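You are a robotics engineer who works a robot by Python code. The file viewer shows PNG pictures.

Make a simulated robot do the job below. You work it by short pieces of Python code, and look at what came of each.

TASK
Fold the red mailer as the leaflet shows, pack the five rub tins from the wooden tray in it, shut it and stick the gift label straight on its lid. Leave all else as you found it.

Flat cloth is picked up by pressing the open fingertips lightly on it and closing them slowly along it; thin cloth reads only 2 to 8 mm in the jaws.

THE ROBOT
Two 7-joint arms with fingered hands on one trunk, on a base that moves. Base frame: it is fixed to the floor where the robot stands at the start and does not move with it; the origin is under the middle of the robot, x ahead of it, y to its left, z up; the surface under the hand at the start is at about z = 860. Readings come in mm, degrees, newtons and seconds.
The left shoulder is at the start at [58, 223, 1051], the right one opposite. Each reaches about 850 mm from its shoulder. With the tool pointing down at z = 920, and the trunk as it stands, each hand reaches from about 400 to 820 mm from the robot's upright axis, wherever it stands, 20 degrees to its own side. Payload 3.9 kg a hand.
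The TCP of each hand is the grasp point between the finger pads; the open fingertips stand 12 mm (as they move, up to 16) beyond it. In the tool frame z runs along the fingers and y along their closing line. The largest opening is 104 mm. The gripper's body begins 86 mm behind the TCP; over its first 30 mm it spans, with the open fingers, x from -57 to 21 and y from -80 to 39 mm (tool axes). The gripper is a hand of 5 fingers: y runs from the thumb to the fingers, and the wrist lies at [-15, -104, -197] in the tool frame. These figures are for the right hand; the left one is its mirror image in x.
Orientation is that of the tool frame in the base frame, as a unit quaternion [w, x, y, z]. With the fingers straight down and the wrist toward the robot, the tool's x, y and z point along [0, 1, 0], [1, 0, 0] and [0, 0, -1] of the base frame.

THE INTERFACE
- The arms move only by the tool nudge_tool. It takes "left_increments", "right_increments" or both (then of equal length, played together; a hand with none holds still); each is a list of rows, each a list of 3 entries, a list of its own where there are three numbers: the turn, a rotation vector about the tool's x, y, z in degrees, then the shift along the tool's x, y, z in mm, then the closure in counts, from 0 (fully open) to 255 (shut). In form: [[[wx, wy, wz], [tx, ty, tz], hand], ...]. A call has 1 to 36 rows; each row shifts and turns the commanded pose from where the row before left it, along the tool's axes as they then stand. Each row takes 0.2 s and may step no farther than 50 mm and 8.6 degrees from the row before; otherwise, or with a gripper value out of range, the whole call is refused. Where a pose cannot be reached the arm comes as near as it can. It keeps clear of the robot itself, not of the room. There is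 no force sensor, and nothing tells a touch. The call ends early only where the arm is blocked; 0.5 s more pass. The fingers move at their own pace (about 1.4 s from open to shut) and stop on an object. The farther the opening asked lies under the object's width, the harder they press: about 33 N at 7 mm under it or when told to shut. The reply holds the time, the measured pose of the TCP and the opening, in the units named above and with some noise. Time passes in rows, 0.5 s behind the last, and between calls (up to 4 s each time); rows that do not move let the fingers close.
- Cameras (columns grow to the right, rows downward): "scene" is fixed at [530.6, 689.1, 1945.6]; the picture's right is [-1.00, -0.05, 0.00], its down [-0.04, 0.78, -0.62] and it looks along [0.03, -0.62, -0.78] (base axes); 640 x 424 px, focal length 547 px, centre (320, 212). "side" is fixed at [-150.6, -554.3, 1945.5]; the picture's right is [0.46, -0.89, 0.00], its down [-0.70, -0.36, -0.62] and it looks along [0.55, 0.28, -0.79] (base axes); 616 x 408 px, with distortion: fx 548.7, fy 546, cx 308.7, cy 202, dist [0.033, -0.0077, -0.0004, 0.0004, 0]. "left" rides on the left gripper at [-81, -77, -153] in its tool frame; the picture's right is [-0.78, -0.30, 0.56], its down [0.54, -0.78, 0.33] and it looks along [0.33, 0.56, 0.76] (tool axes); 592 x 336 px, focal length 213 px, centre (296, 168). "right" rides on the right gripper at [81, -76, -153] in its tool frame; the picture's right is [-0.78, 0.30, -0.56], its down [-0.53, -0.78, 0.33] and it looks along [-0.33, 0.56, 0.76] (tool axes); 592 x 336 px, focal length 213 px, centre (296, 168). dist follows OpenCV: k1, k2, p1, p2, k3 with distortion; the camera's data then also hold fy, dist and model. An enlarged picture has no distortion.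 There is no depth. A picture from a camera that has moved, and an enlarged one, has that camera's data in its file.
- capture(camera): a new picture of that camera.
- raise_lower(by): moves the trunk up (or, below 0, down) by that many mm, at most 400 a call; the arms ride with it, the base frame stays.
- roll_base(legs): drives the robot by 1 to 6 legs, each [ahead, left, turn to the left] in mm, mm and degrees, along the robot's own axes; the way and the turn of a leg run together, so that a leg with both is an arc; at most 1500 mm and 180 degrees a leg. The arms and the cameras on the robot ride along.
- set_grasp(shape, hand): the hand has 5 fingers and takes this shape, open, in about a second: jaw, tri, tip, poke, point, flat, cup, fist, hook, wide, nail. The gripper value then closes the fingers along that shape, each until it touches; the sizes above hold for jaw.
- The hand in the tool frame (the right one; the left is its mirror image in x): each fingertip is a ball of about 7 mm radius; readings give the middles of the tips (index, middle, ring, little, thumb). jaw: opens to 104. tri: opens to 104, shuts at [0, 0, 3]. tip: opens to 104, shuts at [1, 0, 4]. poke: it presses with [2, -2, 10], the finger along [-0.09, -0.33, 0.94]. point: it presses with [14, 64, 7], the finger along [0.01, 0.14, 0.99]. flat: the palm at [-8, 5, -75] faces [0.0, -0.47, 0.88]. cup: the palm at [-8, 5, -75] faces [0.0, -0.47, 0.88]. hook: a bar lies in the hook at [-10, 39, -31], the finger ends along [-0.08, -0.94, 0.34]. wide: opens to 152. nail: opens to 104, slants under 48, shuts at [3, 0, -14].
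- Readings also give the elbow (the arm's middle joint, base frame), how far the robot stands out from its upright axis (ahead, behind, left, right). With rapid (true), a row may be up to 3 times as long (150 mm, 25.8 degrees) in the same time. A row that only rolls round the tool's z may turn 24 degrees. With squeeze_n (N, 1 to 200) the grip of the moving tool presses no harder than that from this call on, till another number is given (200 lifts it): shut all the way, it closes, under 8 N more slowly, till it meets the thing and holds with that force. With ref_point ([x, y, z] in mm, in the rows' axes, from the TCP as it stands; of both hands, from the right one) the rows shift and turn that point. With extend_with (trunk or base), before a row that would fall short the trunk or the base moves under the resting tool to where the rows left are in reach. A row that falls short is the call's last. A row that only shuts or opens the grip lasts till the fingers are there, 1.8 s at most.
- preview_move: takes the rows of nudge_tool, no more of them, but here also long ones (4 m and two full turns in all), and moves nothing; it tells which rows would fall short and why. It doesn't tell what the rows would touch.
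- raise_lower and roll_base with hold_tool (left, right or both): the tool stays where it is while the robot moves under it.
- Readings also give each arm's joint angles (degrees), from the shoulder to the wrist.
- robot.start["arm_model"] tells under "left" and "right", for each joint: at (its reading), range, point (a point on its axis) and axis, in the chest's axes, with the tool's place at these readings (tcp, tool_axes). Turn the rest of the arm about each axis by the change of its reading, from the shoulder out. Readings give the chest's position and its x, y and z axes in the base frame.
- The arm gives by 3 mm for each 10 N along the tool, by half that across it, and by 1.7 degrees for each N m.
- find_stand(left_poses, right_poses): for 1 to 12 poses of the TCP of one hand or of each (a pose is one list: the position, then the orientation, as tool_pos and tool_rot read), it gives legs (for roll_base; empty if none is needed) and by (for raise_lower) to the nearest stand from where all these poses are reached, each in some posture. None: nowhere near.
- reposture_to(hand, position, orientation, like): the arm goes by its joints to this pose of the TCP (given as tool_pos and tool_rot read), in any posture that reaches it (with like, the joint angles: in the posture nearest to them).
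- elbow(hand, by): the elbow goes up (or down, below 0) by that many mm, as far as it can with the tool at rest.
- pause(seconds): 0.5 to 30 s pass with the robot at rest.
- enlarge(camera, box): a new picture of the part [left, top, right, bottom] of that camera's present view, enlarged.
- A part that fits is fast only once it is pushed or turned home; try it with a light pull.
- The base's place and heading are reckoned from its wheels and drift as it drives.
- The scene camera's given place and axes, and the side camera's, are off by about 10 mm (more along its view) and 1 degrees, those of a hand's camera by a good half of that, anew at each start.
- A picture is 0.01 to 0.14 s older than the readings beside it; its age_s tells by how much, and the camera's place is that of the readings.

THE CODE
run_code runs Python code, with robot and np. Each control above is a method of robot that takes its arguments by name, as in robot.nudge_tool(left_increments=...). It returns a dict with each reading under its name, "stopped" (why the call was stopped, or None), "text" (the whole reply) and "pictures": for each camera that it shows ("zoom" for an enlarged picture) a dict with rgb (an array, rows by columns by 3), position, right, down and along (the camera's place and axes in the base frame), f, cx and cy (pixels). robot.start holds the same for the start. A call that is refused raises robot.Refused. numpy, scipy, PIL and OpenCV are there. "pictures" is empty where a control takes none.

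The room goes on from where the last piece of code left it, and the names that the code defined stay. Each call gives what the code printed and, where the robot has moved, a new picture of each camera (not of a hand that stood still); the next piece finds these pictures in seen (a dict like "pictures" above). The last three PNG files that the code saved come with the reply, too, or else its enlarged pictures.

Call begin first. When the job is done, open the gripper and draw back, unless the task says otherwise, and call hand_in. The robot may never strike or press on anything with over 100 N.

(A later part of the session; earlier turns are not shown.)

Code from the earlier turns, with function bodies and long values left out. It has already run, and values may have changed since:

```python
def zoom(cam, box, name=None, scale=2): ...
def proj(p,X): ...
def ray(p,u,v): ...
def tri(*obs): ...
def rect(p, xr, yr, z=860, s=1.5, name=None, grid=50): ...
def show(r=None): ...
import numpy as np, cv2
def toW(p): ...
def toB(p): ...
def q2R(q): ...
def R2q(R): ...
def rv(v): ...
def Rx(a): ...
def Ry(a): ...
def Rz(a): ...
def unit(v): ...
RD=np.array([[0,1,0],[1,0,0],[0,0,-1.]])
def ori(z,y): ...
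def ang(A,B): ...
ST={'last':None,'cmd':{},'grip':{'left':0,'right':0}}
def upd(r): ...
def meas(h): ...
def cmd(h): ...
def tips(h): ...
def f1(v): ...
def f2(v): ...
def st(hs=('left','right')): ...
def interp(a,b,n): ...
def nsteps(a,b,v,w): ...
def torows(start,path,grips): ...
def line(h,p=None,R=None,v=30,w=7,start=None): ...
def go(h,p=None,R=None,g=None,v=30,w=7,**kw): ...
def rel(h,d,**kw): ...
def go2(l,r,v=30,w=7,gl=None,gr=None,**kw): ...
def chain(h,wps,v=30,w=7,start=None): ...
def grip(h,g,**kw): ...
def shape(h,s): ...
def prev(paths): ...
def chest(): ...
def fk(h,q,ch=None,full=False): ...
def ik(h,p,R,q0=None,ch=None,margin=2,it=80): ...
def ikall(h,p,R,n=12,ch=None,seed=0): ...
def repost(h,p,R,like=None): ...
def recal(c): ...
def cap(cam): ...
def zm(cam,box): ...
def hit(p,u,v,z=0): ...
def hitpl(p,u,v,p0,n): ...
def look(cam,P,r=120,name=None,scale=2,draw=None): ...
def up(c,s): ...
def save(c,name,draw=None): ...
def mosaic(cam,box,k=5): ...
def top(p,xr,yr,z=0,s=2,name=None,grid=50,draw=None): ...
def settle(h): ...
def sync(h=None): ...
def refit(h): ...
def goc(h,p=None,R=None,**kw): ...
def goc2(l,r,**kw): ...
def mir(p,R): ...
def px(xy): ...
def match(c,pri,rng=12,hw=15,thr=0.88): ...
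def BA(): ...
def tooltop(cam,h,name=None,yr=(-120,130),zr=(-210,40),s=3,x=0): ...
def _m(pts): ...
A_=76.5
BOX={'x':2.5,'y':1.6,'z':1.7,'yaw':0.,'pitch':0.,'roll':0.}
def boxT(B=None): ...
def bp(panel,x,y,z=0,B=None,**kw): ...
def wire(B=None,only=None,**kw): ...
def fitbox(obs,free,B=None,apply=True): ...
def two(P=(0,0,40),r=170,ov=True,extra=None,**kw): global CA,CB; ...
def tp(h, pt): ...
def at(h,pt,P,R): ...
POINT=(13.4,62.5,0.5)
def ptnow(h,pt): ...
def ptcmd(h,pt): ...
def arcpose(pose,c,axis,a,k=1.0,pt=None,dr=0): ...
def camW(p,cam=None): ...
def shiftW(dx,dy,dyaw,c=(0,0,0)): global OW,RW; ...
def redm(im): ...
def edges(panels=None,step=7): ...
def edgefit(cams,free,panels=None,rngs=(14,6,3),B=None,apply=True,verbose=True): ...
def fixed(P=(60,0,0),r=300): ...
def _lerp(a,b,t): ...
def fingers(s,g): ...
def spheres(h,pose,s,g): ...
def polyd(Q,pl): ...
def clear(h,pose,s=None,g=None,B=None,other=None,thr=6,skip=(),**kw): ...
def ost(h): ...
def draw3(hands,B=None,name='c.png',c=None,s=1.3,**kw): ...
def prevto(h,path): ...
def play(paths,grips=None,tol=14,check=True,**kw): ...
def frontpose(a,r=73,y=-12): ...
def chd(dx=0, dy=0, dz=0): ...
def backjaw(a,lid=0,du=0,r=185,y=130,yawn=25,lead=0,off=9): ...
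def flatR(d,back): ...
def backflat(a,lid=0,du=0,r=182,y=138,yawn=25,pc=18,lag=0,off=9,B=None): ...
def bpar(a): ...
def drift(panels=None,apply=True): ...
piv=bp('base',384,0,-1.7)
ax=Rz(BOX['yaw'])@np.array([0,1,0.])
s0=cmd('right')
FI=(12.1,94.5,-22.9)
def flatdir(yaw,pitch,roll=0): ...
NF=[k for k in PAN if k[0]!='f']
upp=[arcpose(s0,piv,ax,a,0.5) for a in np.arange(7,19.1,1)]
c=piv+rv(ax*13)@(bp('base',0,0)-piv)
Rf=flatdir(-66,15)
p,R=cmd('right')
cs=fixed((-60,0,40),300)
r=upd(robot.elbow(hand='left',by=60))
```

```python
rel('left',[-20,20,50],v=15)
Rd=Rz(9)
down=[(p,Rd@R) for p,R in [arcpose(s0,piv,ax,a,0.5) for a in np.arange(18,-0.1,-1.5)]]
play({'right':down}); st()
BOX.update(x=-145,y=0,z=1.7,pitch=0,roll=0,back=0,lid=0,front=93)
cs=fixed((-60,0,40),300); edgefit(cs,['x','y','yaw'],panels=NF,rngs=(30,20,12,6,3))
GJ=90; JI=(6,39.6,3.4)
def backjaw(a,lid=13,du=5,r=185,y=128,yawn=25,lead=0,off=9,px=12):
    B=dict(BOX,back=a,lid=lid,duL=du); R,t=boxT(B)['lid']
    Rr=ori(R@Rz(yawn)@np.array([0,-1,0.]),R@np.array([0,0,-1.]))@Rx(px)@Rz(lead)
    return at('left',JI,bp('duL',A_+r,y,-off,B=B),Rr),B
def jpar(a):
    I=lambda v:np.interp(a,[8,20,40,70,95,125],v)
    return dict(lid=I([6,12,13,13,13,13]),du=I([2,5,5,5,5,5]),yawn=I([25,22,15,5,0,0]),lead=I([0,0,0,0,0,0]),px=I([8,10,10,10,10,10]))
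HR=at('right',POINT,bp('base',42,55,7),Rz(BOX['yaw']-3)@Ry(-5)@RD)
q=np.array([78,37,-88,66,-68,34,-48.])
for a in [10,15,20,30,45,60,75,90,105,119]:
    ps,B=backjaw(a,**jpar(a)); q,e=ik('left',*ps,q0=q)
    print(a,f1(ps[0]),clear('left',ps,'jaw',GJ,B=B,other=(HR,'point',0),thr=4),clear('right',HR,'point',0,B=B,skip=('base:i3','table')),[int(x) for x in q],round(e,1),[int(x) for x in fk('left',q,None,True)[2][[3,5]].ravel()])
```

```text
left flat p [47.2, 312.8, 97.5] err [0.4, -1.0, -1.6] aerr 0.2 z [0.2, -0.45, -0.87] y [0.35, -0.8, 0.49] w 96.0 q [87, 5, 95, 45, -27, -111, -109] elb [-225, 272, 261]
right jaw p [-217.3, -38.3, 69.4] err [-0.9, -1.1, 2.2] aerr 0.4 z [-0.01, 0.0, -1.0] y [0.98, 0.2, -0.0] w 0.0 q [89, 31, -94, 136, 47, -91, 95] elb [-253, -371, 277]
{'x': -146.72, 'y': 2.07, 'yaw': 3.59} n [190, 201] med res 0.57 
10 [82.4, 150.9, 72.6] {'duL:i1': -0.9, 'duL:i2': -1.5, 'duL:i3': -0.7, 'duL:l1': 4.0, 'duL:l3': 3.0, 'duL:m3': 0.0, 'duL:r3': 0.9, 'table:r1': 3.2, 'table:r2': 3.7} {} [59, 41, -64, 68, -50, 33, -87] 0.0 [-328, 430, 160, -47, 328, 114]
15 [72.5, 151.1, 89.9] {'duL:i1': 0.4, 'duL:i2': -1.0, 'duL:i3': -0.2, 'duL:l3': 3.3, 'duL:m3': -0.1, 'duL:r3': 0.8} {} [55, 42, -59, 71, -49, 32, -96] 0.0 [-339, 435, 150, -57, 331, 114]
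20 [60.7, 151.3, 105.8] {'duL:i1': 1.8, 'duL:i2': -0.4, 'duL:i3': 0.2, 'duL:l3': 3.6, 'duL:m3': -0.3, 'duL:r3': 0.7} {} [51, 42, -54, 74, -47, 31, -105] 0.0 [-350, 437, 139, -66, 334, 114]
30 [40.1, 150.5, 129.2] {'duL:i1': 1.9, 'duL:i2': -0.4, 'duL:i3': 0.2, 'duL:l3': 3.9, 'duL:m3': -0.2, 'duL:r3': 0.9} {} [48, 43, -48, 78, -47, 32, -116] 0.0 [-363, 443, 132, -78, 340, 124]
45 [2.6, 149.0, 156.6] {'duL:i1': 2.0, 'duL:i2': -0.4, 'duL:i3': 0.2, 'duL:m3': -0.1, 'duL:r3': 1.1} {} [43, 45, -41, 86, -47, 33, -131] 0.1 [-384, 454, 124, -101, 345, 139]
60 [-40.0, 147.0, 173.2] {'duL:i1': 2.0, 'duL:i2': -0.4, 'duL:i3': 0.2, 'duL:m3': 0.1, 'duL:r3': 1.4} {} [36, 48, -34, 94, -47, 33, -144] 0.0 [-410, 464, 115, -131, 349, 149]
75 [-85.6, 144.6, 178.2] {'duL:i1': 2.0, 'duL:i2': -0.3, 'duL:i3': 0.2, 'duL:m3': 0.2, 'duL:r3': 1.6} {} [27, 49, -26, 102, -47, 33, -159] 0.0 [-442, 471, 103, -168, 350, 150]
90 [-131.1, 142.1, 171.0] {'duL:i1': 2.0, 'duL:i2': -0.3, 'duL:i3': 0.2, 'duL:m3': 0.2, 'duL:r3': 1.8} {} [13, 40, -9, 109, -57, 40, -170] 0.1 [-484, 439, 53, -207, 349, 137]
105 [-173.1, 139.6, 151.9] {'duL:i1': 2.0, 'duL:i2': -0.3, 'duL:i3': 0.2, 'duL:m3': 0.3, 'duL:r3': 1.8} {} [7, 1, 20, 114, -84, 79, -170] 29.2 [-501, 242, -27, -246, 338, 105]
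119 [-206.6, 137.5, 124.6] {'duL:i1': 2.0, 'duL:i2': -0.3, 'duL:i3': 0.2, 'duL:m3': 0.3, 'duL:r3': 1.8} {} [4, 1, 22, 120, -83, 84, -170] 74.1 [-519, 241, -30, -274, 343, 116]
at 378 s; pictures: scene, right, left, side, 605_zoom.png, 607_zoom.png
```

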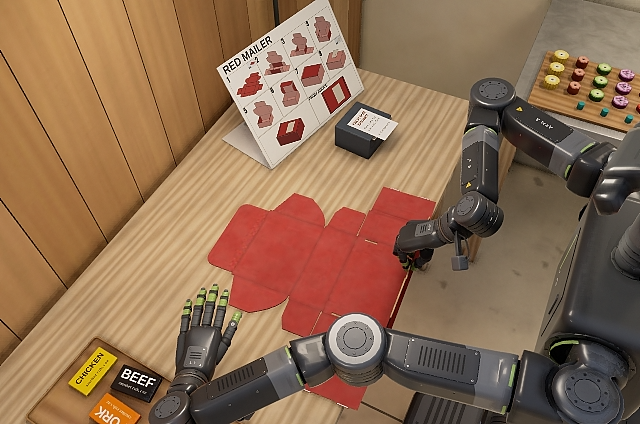

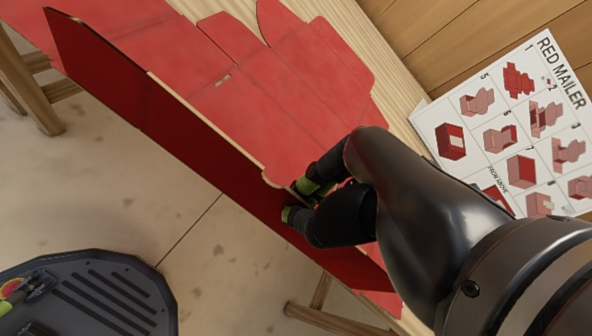

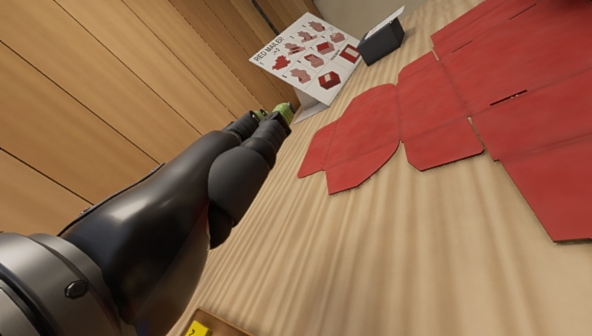

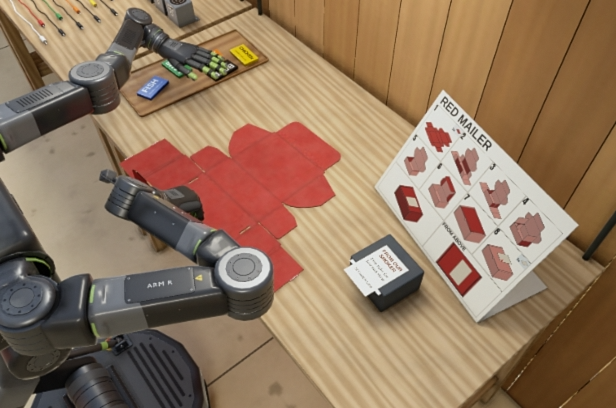

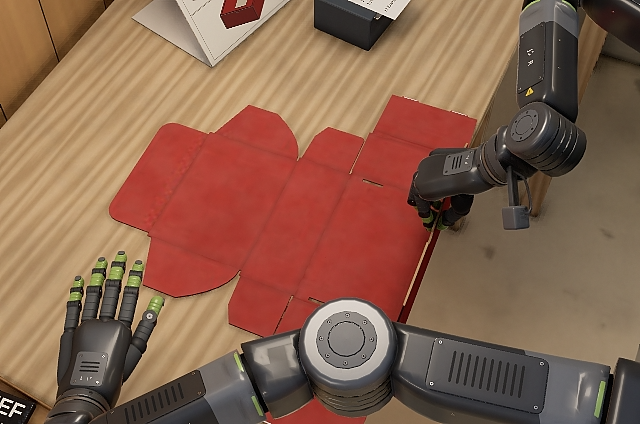

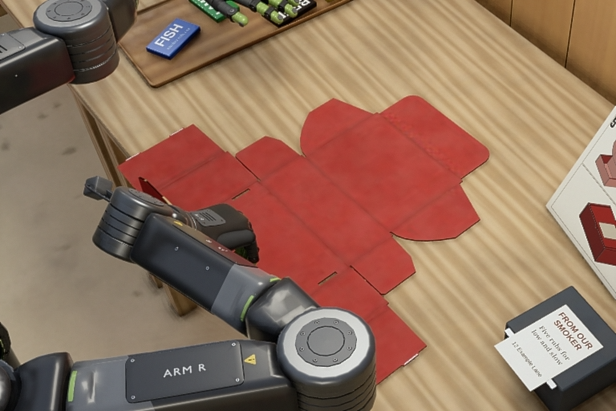

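```python
q=np.array([75,42,-85,68,135,-33,90.])
for a in [10,20,45,75,90,105,119]:
    ps,B=backjaw(a,**jpar(a))
    q,e=ik('left',*ps,q0=q)
    print(a,f1(ps[0]+ps[1]@tp('left',JI)),[int(x) for x in q],round(e,1),[int(x) for x in fk('left',q,None,True)[2][[3,5]].ravel()])
BL=dict(BOX,x=-114.5,y=-1,z=121,pitch=19.2,roll=0,lid=3.9,yaw=3)
def entry(P,yaw=-62,roll=3,px=8):
    R=Rz(yaw+90)@Ry(-roll)@ori([0,-1,0],[0,0,-1])@Rx(px); return at('left',JI,P,R)
for px_ in[4,8]:
  for z in[24,27]:
    ps=entry((103,143,z),px=px_); print(px_,z,clear('left',ps,'jaw',GJ,B=BL,thr=9), clear('left',ps,'jaw',GJ,B=dict(BOX,back=5,lid=4),thr=3,skip=('table',)))
q,e=ik('left',*ps,q0=[75,42,-85,68,135,-33,90.]); print(q.round(),e,f1(fk('left',q,None,True)[2][[3,5]]))
ps2=(ps[0]+[-60,110,130],ps[1]); q2,e=ik('left',*ps2,q0=q); print(q2.round(),e,f1(fk('left',q2,None,True)[2][[3,5]]))
```

```text
10 [102.9, 146.3, 38.3] [65, 42, -76, 68, 143, -29, 85] 0.1 [-321, 437, 184, -47, 328, 114]
20 [89.4, 145.8, 78.2] [57, 44, -64, 74, 145, -28, 66] 0.0 [-344, 446, 161, -66, 334, 114]
45 [40.0, 142.7, 143.2] [48, 49, -50, 86, 144, -30, 41] 0.0 [-379, 466, 146, -101, 345, 139]
75 [-46.4, 137.3, 183.5] [31, 53, -33, 102, 142, -29, 12] 0.0 [-438, 486, 126, -168, 350, 150]
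90 [-94.5, 134.3, 185.6] [18, 52, -22, 109, 143, -30, -5] 0.0 [-476, 483, 102, -206, 349, 137]
105 [-141.5, 131.3, 175.2] [5, 45, -11, 112, 142, -36, -24] 0.0 [-518, 459, 65, -239, 348, 106]
119 [-181.5, 128.8, 154.8] [-2, 37, -5, 111, 142, -47, -42] 0.2 [-551, 424, 33, -260, 346, 67]
4 24 {'table:m1': 0.4, 'table:m2': 0.9, 'table:m3': 8.0, 'table:r1': 3.6, 'table:r2': 4.1, 'table:r3': 8.1} {'duL:i1': -2.4, 'duL:i2': -5.1, 'duL:i3': -7.8, 'duL:l1': -2.0, 'duL:l2': -4.5, 'duL:l3': -3.7, 'duL:m1': -7.4, 'duL:m2': -3.5, 'duL:m3': -7.3, 'duL:r1': -9.3, 'duL:r2': -6.3, 'duL:r3': -7.3}
4 27 {'table:m1': 3.4, 'table:m2': 3.9, 'table:r1': 6.6, 'table:r2': 7.1} {'duL:i1': 0.6, 'duL:i2': -2.2, 'duL:i3': -4.8, 'duL:l1': 0.9, 'duL:l2': -1.6, 'duL:l3': -0.8, 'duL:m1': -8.4, 'duL:m2': -6.4, 'duL:m3': -7.9, 'duL:r1': -8.4, 'duL:r2': -8.7, 'duL:r3': -7.6}
8 24 {'table:l1': 8.5, 'table:l2': 8.6, 'table:m1': -2.2, 'table:m2': -1.7, 'table:m3': 7.2, 'table:r1': 0.8, 'table:r2': 1.3, 'table:r3': 7.0} {'duL:i1': -5.7, 'duL:i2': -6.1, 'duL:i3': -7.8, 'duL:l1': -5.5, 'duL:l2': -6.8, 'duL:l3': -6.0, 'duL:m1': -3.3, 'duL:m2': -2.7, 'duL:m3': -7.0, 'duL:r1': -7.2, 'duL:r2': -5.2, 'duL:r3': -7.7}
8 27 {'table:m1': 0.8, 'table:m2': 1.3, 'table:r1': 3.8, 'table:r2': 4.3} {'duL:i1': -2.7, 'duL:i2': -3.2, 'duL:i3': -4.8, 'duL:l1': -2.6, 'duL:l2': -3.8, 'duL:l3': -3.0, 'duL:m1': -6.2, 'duL:m2': -5.6, 'duL:m3': -7.4, 'duL:r1': -8.6, 'duL:r2': -8.2, 'duL:r3': -7.4}
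[ 75.  40. -87.  64. 141. -37. 103.] 0.022380045541365256 [-298.8, 425.3, 215.9, -23.5, 323.4, 140.5]
[ 88.  62. -88.  80. 140. -48. 112.] 0.18820803675346948 [-377.1, 507.8, 283.2, -83.7, 433.4, 270.5]
at 378 s; pictures: none, as the robot has not moved
```

```python
def jsim(h,q1,n=12,s=None,g=None):
    q0=np.array(ST['last'][h+'_joint angles']); s=s or ST['last'][h+'_shape']; g=ST['grip'][h] if g is None else g
    for t in np.linspace(0,1,n):
        P,R,pts,_=fk(h,q0+(q1-q0)*t,None,True); S,r,N=spheres(h,(P,R),s,g); i=(S[:,2]-r).argmin()
        print('%.2f'%t,[int(x) for x in P],'low',N[i],[int(x) for x in S[i]],'elb',[int(x) for x in pts[3]],'wr',[int(x) for x in pts[5]],clear(h,(P,R),s,g,thr=30,other=ost('left' if h=='right' else 'right')))
shape('left','jaw'); grip('left',GJ,squeeze_n=20)
go('left',(30,330,190),Rz(-50)@Ry(-25)@RD); st('left')
ps2=(np.array([20,300,260.]),entry((0,0,0),px=4)[1]); q2,e=ik('left',*ps2,q0=q2); print(q2.round(),e)
jsim('left',q2)
```

```text
left jaw p [31.1, 327.4, 189.2] err [1.1, -2.6, -0.8] aerr 0.3 z [0.27, -0.32, -0.91] y [0.58, -0.7, 0.42] w 67.7 q [100, -6, 96, 71, -40, -110, -105] elb [-221, 208, 336]
[ 99.  65. -89.  77. 136. -60. 119.] 0.2278292596005499
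0.00 [27, 330, 190] low t3 [4, 357, 170] elb [-222, 212, 335] wr [-74, 476, 324] {}
0.09 [40, 420, 289] low t3 [11, 437, 266] elb [-223, 248, 340] wr [-118, 525, 406] {}
0.18 [31, 474, 399] low t3 [3, 482, 371] elb [-228, 283, 345] wr [-163, 544, 484] {}
0.27 [11, 482, 503] low t3 [-12, 485, 470] elb [-236, 316, 348] wr [-199, 537, 551] {}
0.36 [-7, 450, 580] low t3 [-28, 449, 546] elb [-246, 346, 349] wr [-221, 511, 602] {}
0.45 [-17, 390, 619] low t3 [-38, 387, 585] elb [-259, 375, 349] wr [-223, 474, 633] {}
0.55 [-16, 324, 615] low t3 [-42, 319, 584] elb [-274, 402, 347] wr [-208, 436, 641] {}
0.64 [-9, 269, 575] low t3 [-43, 263, 553] elb [-292, 427, 343] wr [-178, 408, 623] {}
0.73 [0, 238, 512] low l3 [36, 280, 488] elb [-312, 451, 338] wr [-142, 395, 582] {}
0.82 [10, 233, 437] low l3 [28, 267, 389] elb [-335, 474, 330] wr [-109, 402, 519] {}
0.91 [19, 254, 353] low l2 [3, 284, 297] elb [-361, 495, 322] wr [-90, 428, 440] {}
1.00 [19, 299, 260] low m1 [-2, 324, 206] elb [-391, 514, 313] wr [-93, 470, 349] {}
at 382 s; pictures: scene, left, side
```

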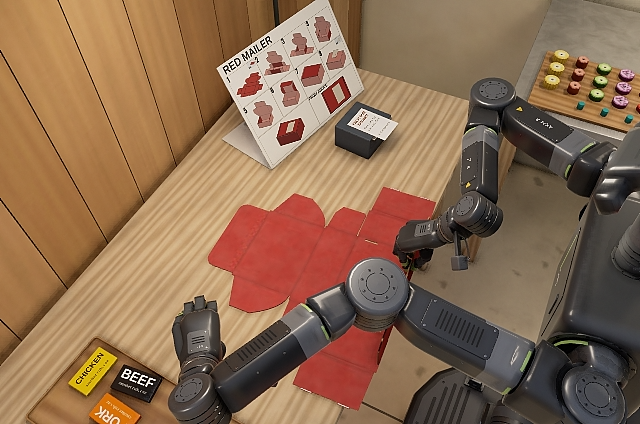

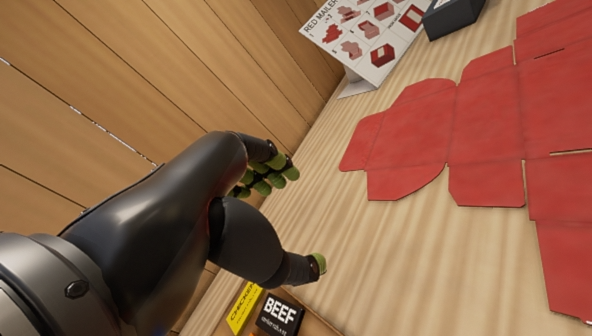

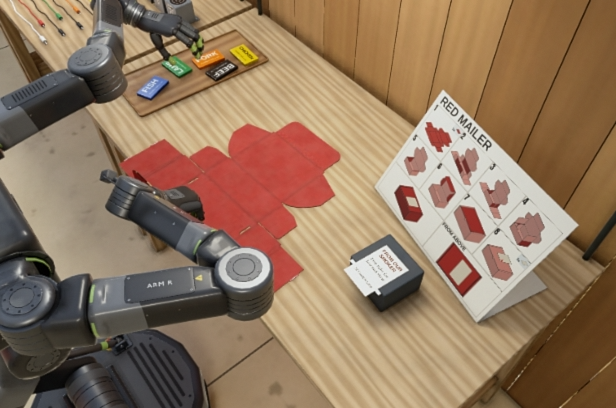

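```python
try:
    repost('left',*ps2,like=q2)
except robot.Refused as e: print('refused',e)
st()
```

```text
left jaw p [20.8, 299.6, 259.1] err [0.0, 0.0, 0.0] aerr 0.0 z [0.47, -0.88, 0.08] y [0.08, -0.04, -1.0] w 67.7 q [96, 65, -84, 77, 135, -61, 120] elb [-392, 511, 306]
right jaw p [-217.3, -37.5, 68.4] err [-0.9, -0.2, 1.2] aerr 0.4 z [-0.01, 0.0, -1.0] y [0.98, 0.2, -0.01] w 0.0 q [89, 31, -94, 136, 47, -91, 94] elb [-255, -368, 276]
at 387 s; pictures: scene, left, side
```

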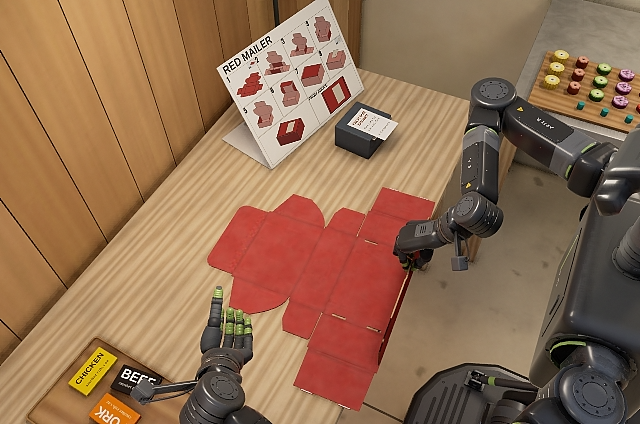

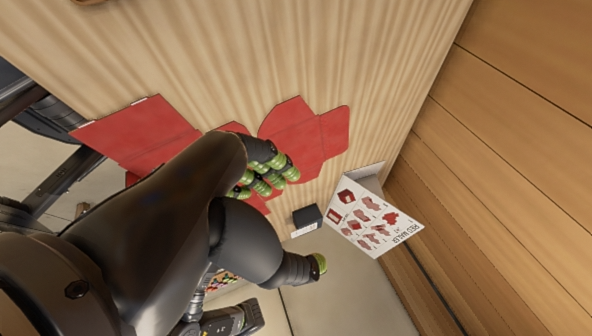

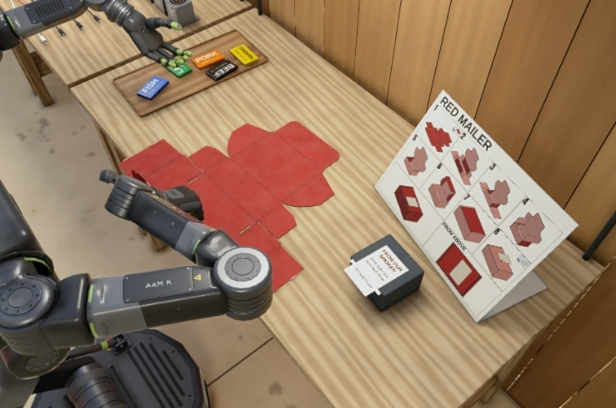

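```python
E=entry((103,143,27),px=4); dh=unit([E[1][0,2],E[1][1,2],0]); pre=E[0]-70*dh
goc('left',pre+[0,0,60],E[1]); goc('left',pre,E[1],v=12); st('left'); print([f1(t) for t in tips('left')])
piv=bp('base',384,0,-1.7); ax=Rz(BOX['yaw'])@np.array([0,1,0.]); s0=cmd('right'); B0=dict(BOX)
play({'right':[arcpose(s0,piv,ax,a,0.6) for a in np.arange(1.5,19.6,1.5)]})
c=piv+rv(ax*19.5)@(bp('base',0,0)-piv); BOX.update(x=c[0],y=c[1],z=c[2],pitch=20,lid=3.5)
cs=fixed((-60,0,40),300)
edgefit(cs,['x','y','z','yaw','pitch','roll','back','lid'],panels=NF,rngs=(30,20,12,6,3)); print(f1(bp('duL',227,176)),f1(bp('duL',277,176))); st()
print(clear('left',E,thr=10))
two((40,150,30),200)
```

```text
left jaw p [59.1, 205.6, 69.4] err [-0.7, -0.6, 2.8] aerr 0.4 z [0.46, -0.88, 0.06] y [0.07, -0.03, -1.0] w 66.8 q [74, 50, -85, 71, 134, -41, 108] elb [-334, 464, 229]
[[70.0, 203.4, 30.3], [54.5, 195.5, 30.3], [38.0, 191.4, 27.0], [17.9, 195.5, 23.5], [58.1, 204.0, 112.4]]
{'x': -116.82, 'y': 3.51, 'z': 127.44, 'yaw': 4.62, 'pitch': 20.45, 'roll': -0.57, 'back': -1.95, 'lid': 5.58} n [172, 136] med res 0.38 
[80.7, 196.0, 47.8] [128.4, 199.9, 33.3]
left jaw p [60.4, 205.9, 69.7] err [0.6, -0.4, 3.1] aerr 0.5 z [0.47, -0.88, 0.06] y [0.07, -0.03, -1.0] w 67.5 q [74, 50, -85, 72, 134, -41, 108] elb [-332, 464, 228]
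right jaw p [-168.4, -35.1, 217.9] err [-0.5, -0.8, 2.3] aerr 0.3 z [-0.2, -0.01, -0.98] y [0.96, 0.2, -0.2] w 0.0 q [104, 29, -77, 114, 82, -94, 73] elb [-253, -361, 359]
{'beL:palm': 4.9, 'duL:i1': 5.2, 'duL:i2': 4.8, 'duL:i3': 5.6, 'table:m1': 3.4, 'table:m2': 3.9, 'table:r1': 6.6, 'table:r2': 7.1}
at 395 s; pictures: scene, right, left, side, a.png, b.png
```

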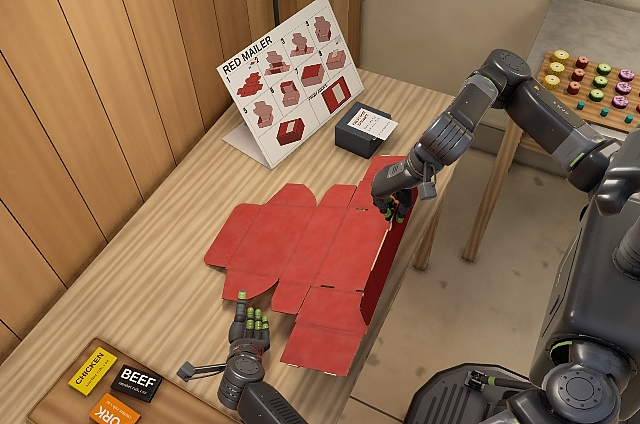

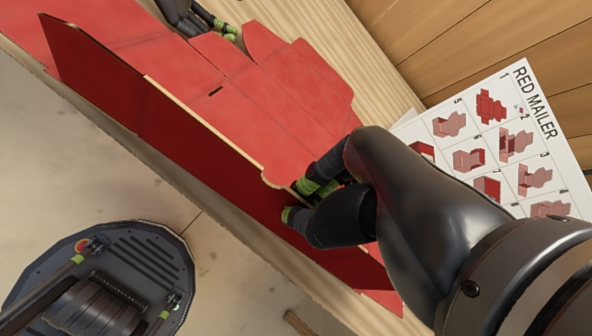

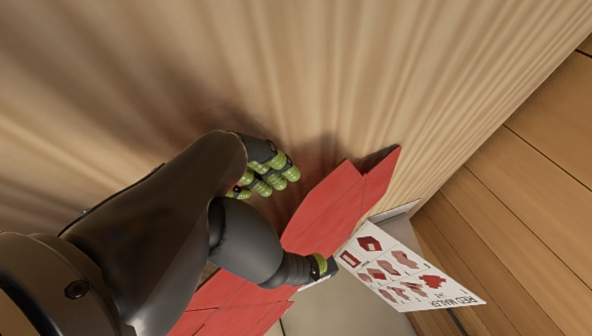

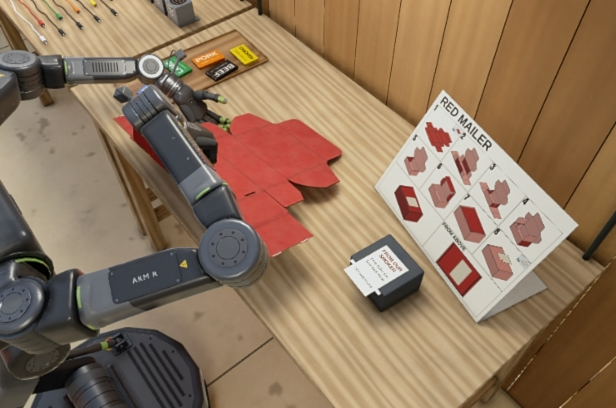

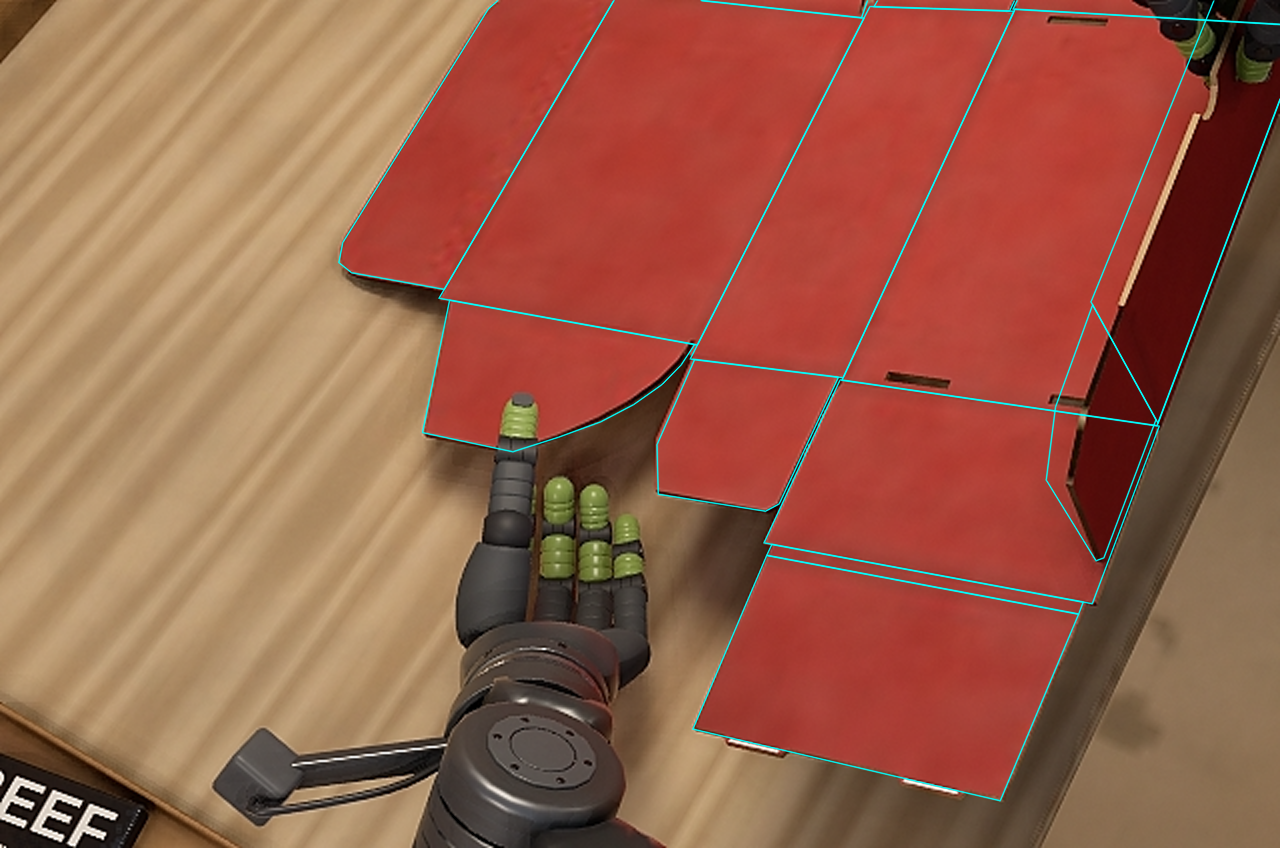

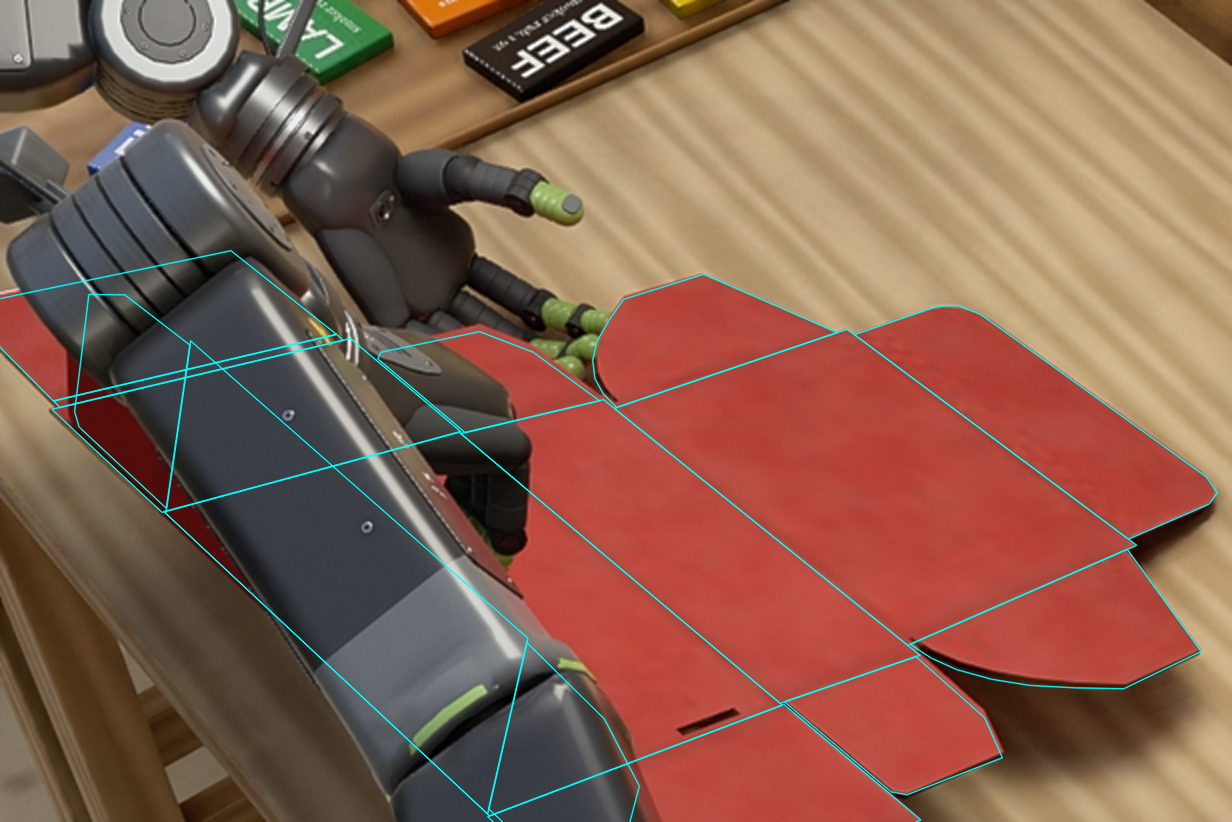

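```python
play({'right':[arcpose(s0,piv,ax,21,0.6)]})
rel('left',[0,0,3]); st('left')
E=entry((97,152,30),px=4)
go('left',*E,v=8); st('left'); print([f1(t) for t in tips('left')])
play({'right':[arcpose(s0,piv,ax,a,0.6) for a in np.arange(20,-0.1,-1)]}); st()
BOX.update(x=B0['x'],y=B0['y'],z=8,pitch=-4,roll=3,lid=0,back=0)
cs=fixed((-60,0,40),300)
edgefit(cs,['x','y','z','yaw','pitch','roll','back','lid'],panels=NF,rngs=(30,20,12,6,3))
two((-20,80,30),240)
```

```text
left jaw p [60.0, 204.7, 70.5] err [0.2, -1.6, 0.9] aerr 0.4 z [0.46, -0.88, 0.06] y [0.07, -0.03, -1.0] w 67.8 q [74, 50, -85, 72, 134, -41, 108] elb [-334, 467, 227]
left jaw p [85.4, 154.9, 69.4] err [-1.6, 1.3, 0.5] aerr 0.3 z [0.46, -0.88, 0.06] y [0.08, -0.03, -1.0] w 67.1 q [76, 42, -87, 67, 133, -38, 112] elb [-304, 430, 228]
[[96.4, 152.7, 30.4], [81.0, 144.8, 28.8], [64.5, 140.7, 26.9], [44.4, 144.7, 23.3], [84.2, 153.3, 112.4]]
left jaw p [85.6, 154.7, 69.7] err [-1.4, 1.0, 0.8] aerr 0.5 z [0.47, -0.88, 0.06] y [0.07, -0.03, -1.0] w 68.0 q [77, 42, -87, 67, 133, -38, 112] elb [-303, 429, 228]
right jaw p [-216.3, -35.4, 68.5] err [0.2, 1.9, 1.3] aerr 0.4 z [-0.0, 0.0, -1.0] y [0.98, 0.2, -0.0] w 0.0 q [89, 30, -94, 136, 46, -91, 95] elb [-254, -369, 278]
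{'x': -143.86, 'y': 5.33, 'z': 12.35, 'yaw': 4.05, 'pitch': -6.1, 'roll': 0.35, 'back': -1.61, 'lid': 5.37} n [165, 137] med res 0.46
at 403 s; pictures: scene, right, left, side, a.png, b.png
```

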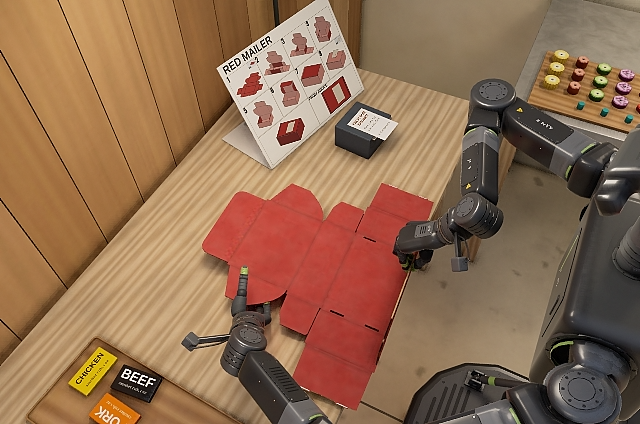

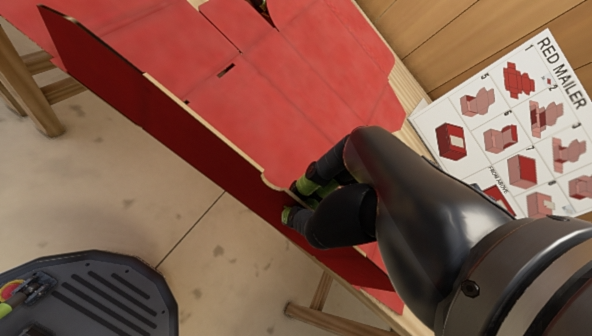

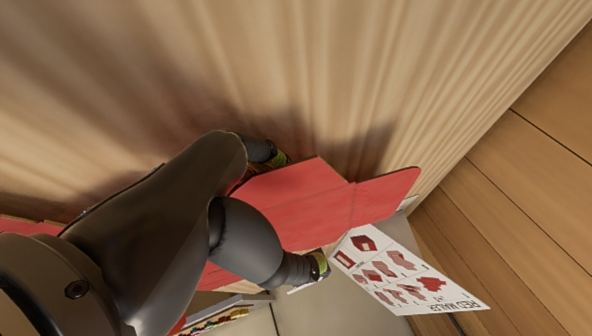

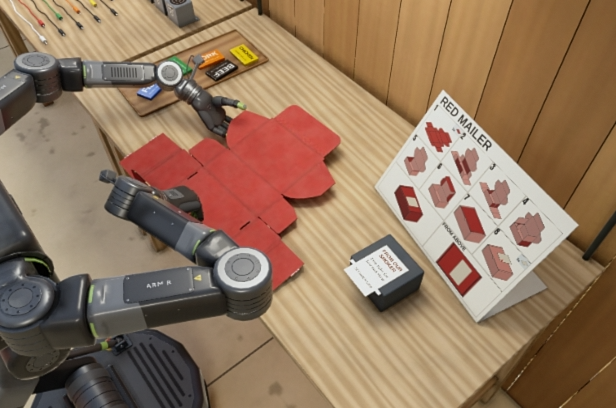

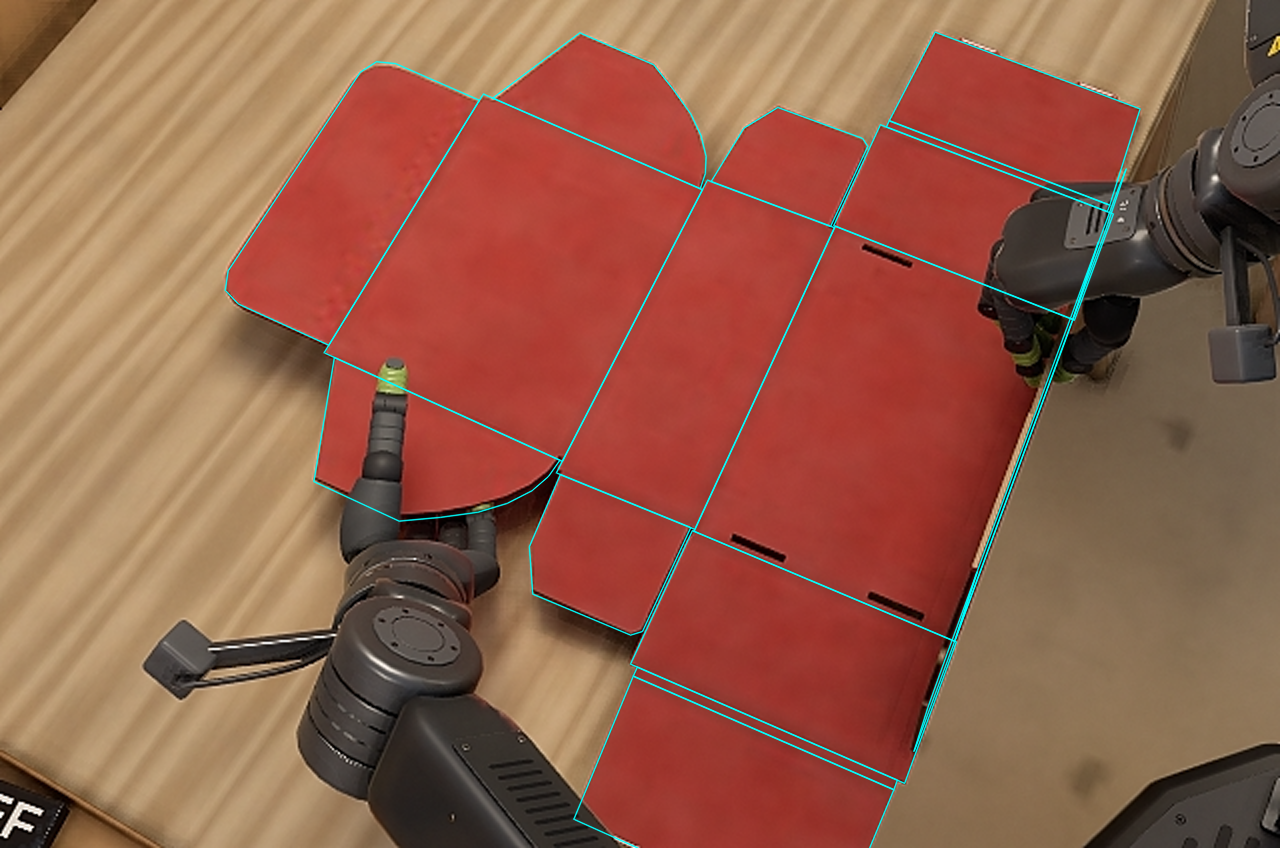

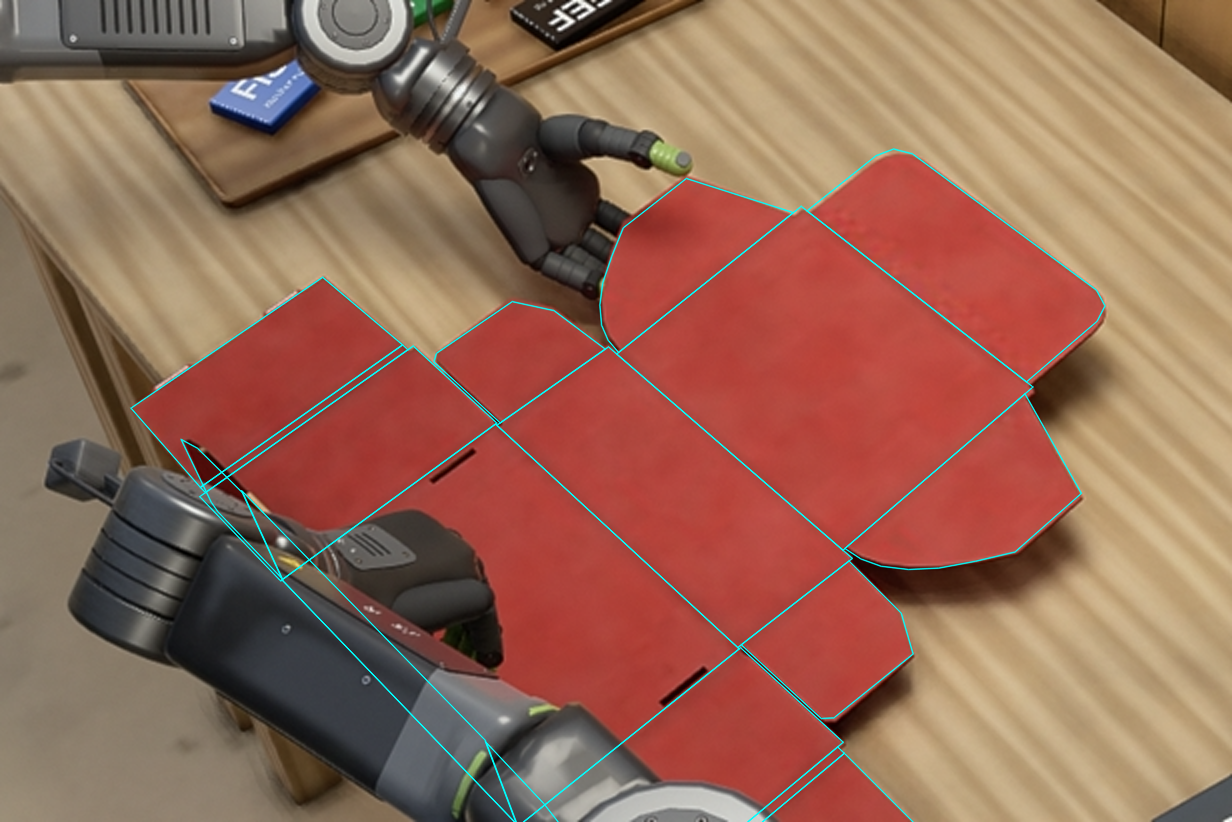

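```python
rel('right',[0,0,-4],v=2)
play({'right':[cmd('right')]*5},{'right':[235,215,190,160,130]})
rel('right',[0,0,70],v=12); sync('right')
goc('right',(-190,-30,150),Rz(5)@RD)
shape('right','point'); robot.pause(seconds=0.6)
cs=fixed((-60,0,40),300)
edgefit(cs,['x','y','z','yaw','pitch','roll','back','lid'],panels=NF,rngs=(20,12,6,3))
BF=dict(BOX,z=1.7,pitch=0,roll=0)
RH=Rz(BOX['yaw']-3)@Ry(-5)@RD
def hold(z): return at('right',POINT,bp('base',42,55,z-1.7,B=BF),RH)
goc('right',*hold(75)); goc('right',*hold(45),v=12); print(ST['last']['right_fingertips'])
for z in[20,10,7,4]:
    go('right',*hold(z),v=5); print(z,f1(ptnow('right',POINT)),f1(tips('right')[0]),ST['last']['right_fingertips'][0])
BOX.update(z=1.7,pitch=0,roll=0,back=8,lid=7)
cs=fixed((-60,0,40),300)
edgefit(cs,['x','y','z','yaw','pitch','roll','back','lid'],panels=NF,rngs=(20,12,6,3)); st()
two((-60,60,30),220)
```

```text
{'x': -144.12, 'y': 3.5, 'z': 16.51, 'yaw': 4.11, 'pitch': -4.58, 'roll': 3.7, 'back': -4.31, 'lid': 4.7} n [169, 161] med res 0.51 
[[14.7, 61.9, 1.0], [-9.6, -7.1, -57.6], [-25.0, -10.0, -61.5], [-36.5, -10.0, -67.4], [17.5, 30.9, -27.0]]
20 [-105.9, 62.0, 22.3] [-105.0, 62.7, 22.3] [14.1, 63.4, 0.6]
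10 [-105.7, 61.7, 12.3] [-103.9, 60.6, 13.2] [12.3, 64.4, -0.3]
7 [-104.4, 61.5, 9.5] [-103.4, 62.4, 11.4] [14.2, 63.7, -1.3]
4 [-104.8, 61.4, 8.3] [-104.5, 61.5, 8.6] [13.5, 62.8, 0.3]
{'x': -142.47, 'y': 1.99, 'z': 3.35, 'yaw': 3.78, 'pitch': -0.73, 'roll': -0.14, 'back': 6.73, 'lid': 6.79} n [175, 162] med res 0.52 
left jaw p [85.7, 154.6, 69.7] err [-1.3, 0.9, 0.8] aerr 0.5 z [0.47, -0.88, 0.06] y [0.07, -0.03, -1.0] w 67.9 q [77, 42, -87, 67, 133, -38, 112] elb [-303, 429, 227]
right point p [-166.8, 46.7, 2.9] err [1.4, -0.1, 3.8] aerr 0.5 z [0.09, 0.01, -1.0] y [1.0, 0.02, 0.09] w 0.1 q [85, 11, -104, 115, 36, -92, 108] elb [-224, -261, 248]
at 422 s; pictures: scene, right, side, a.png, b.png
```

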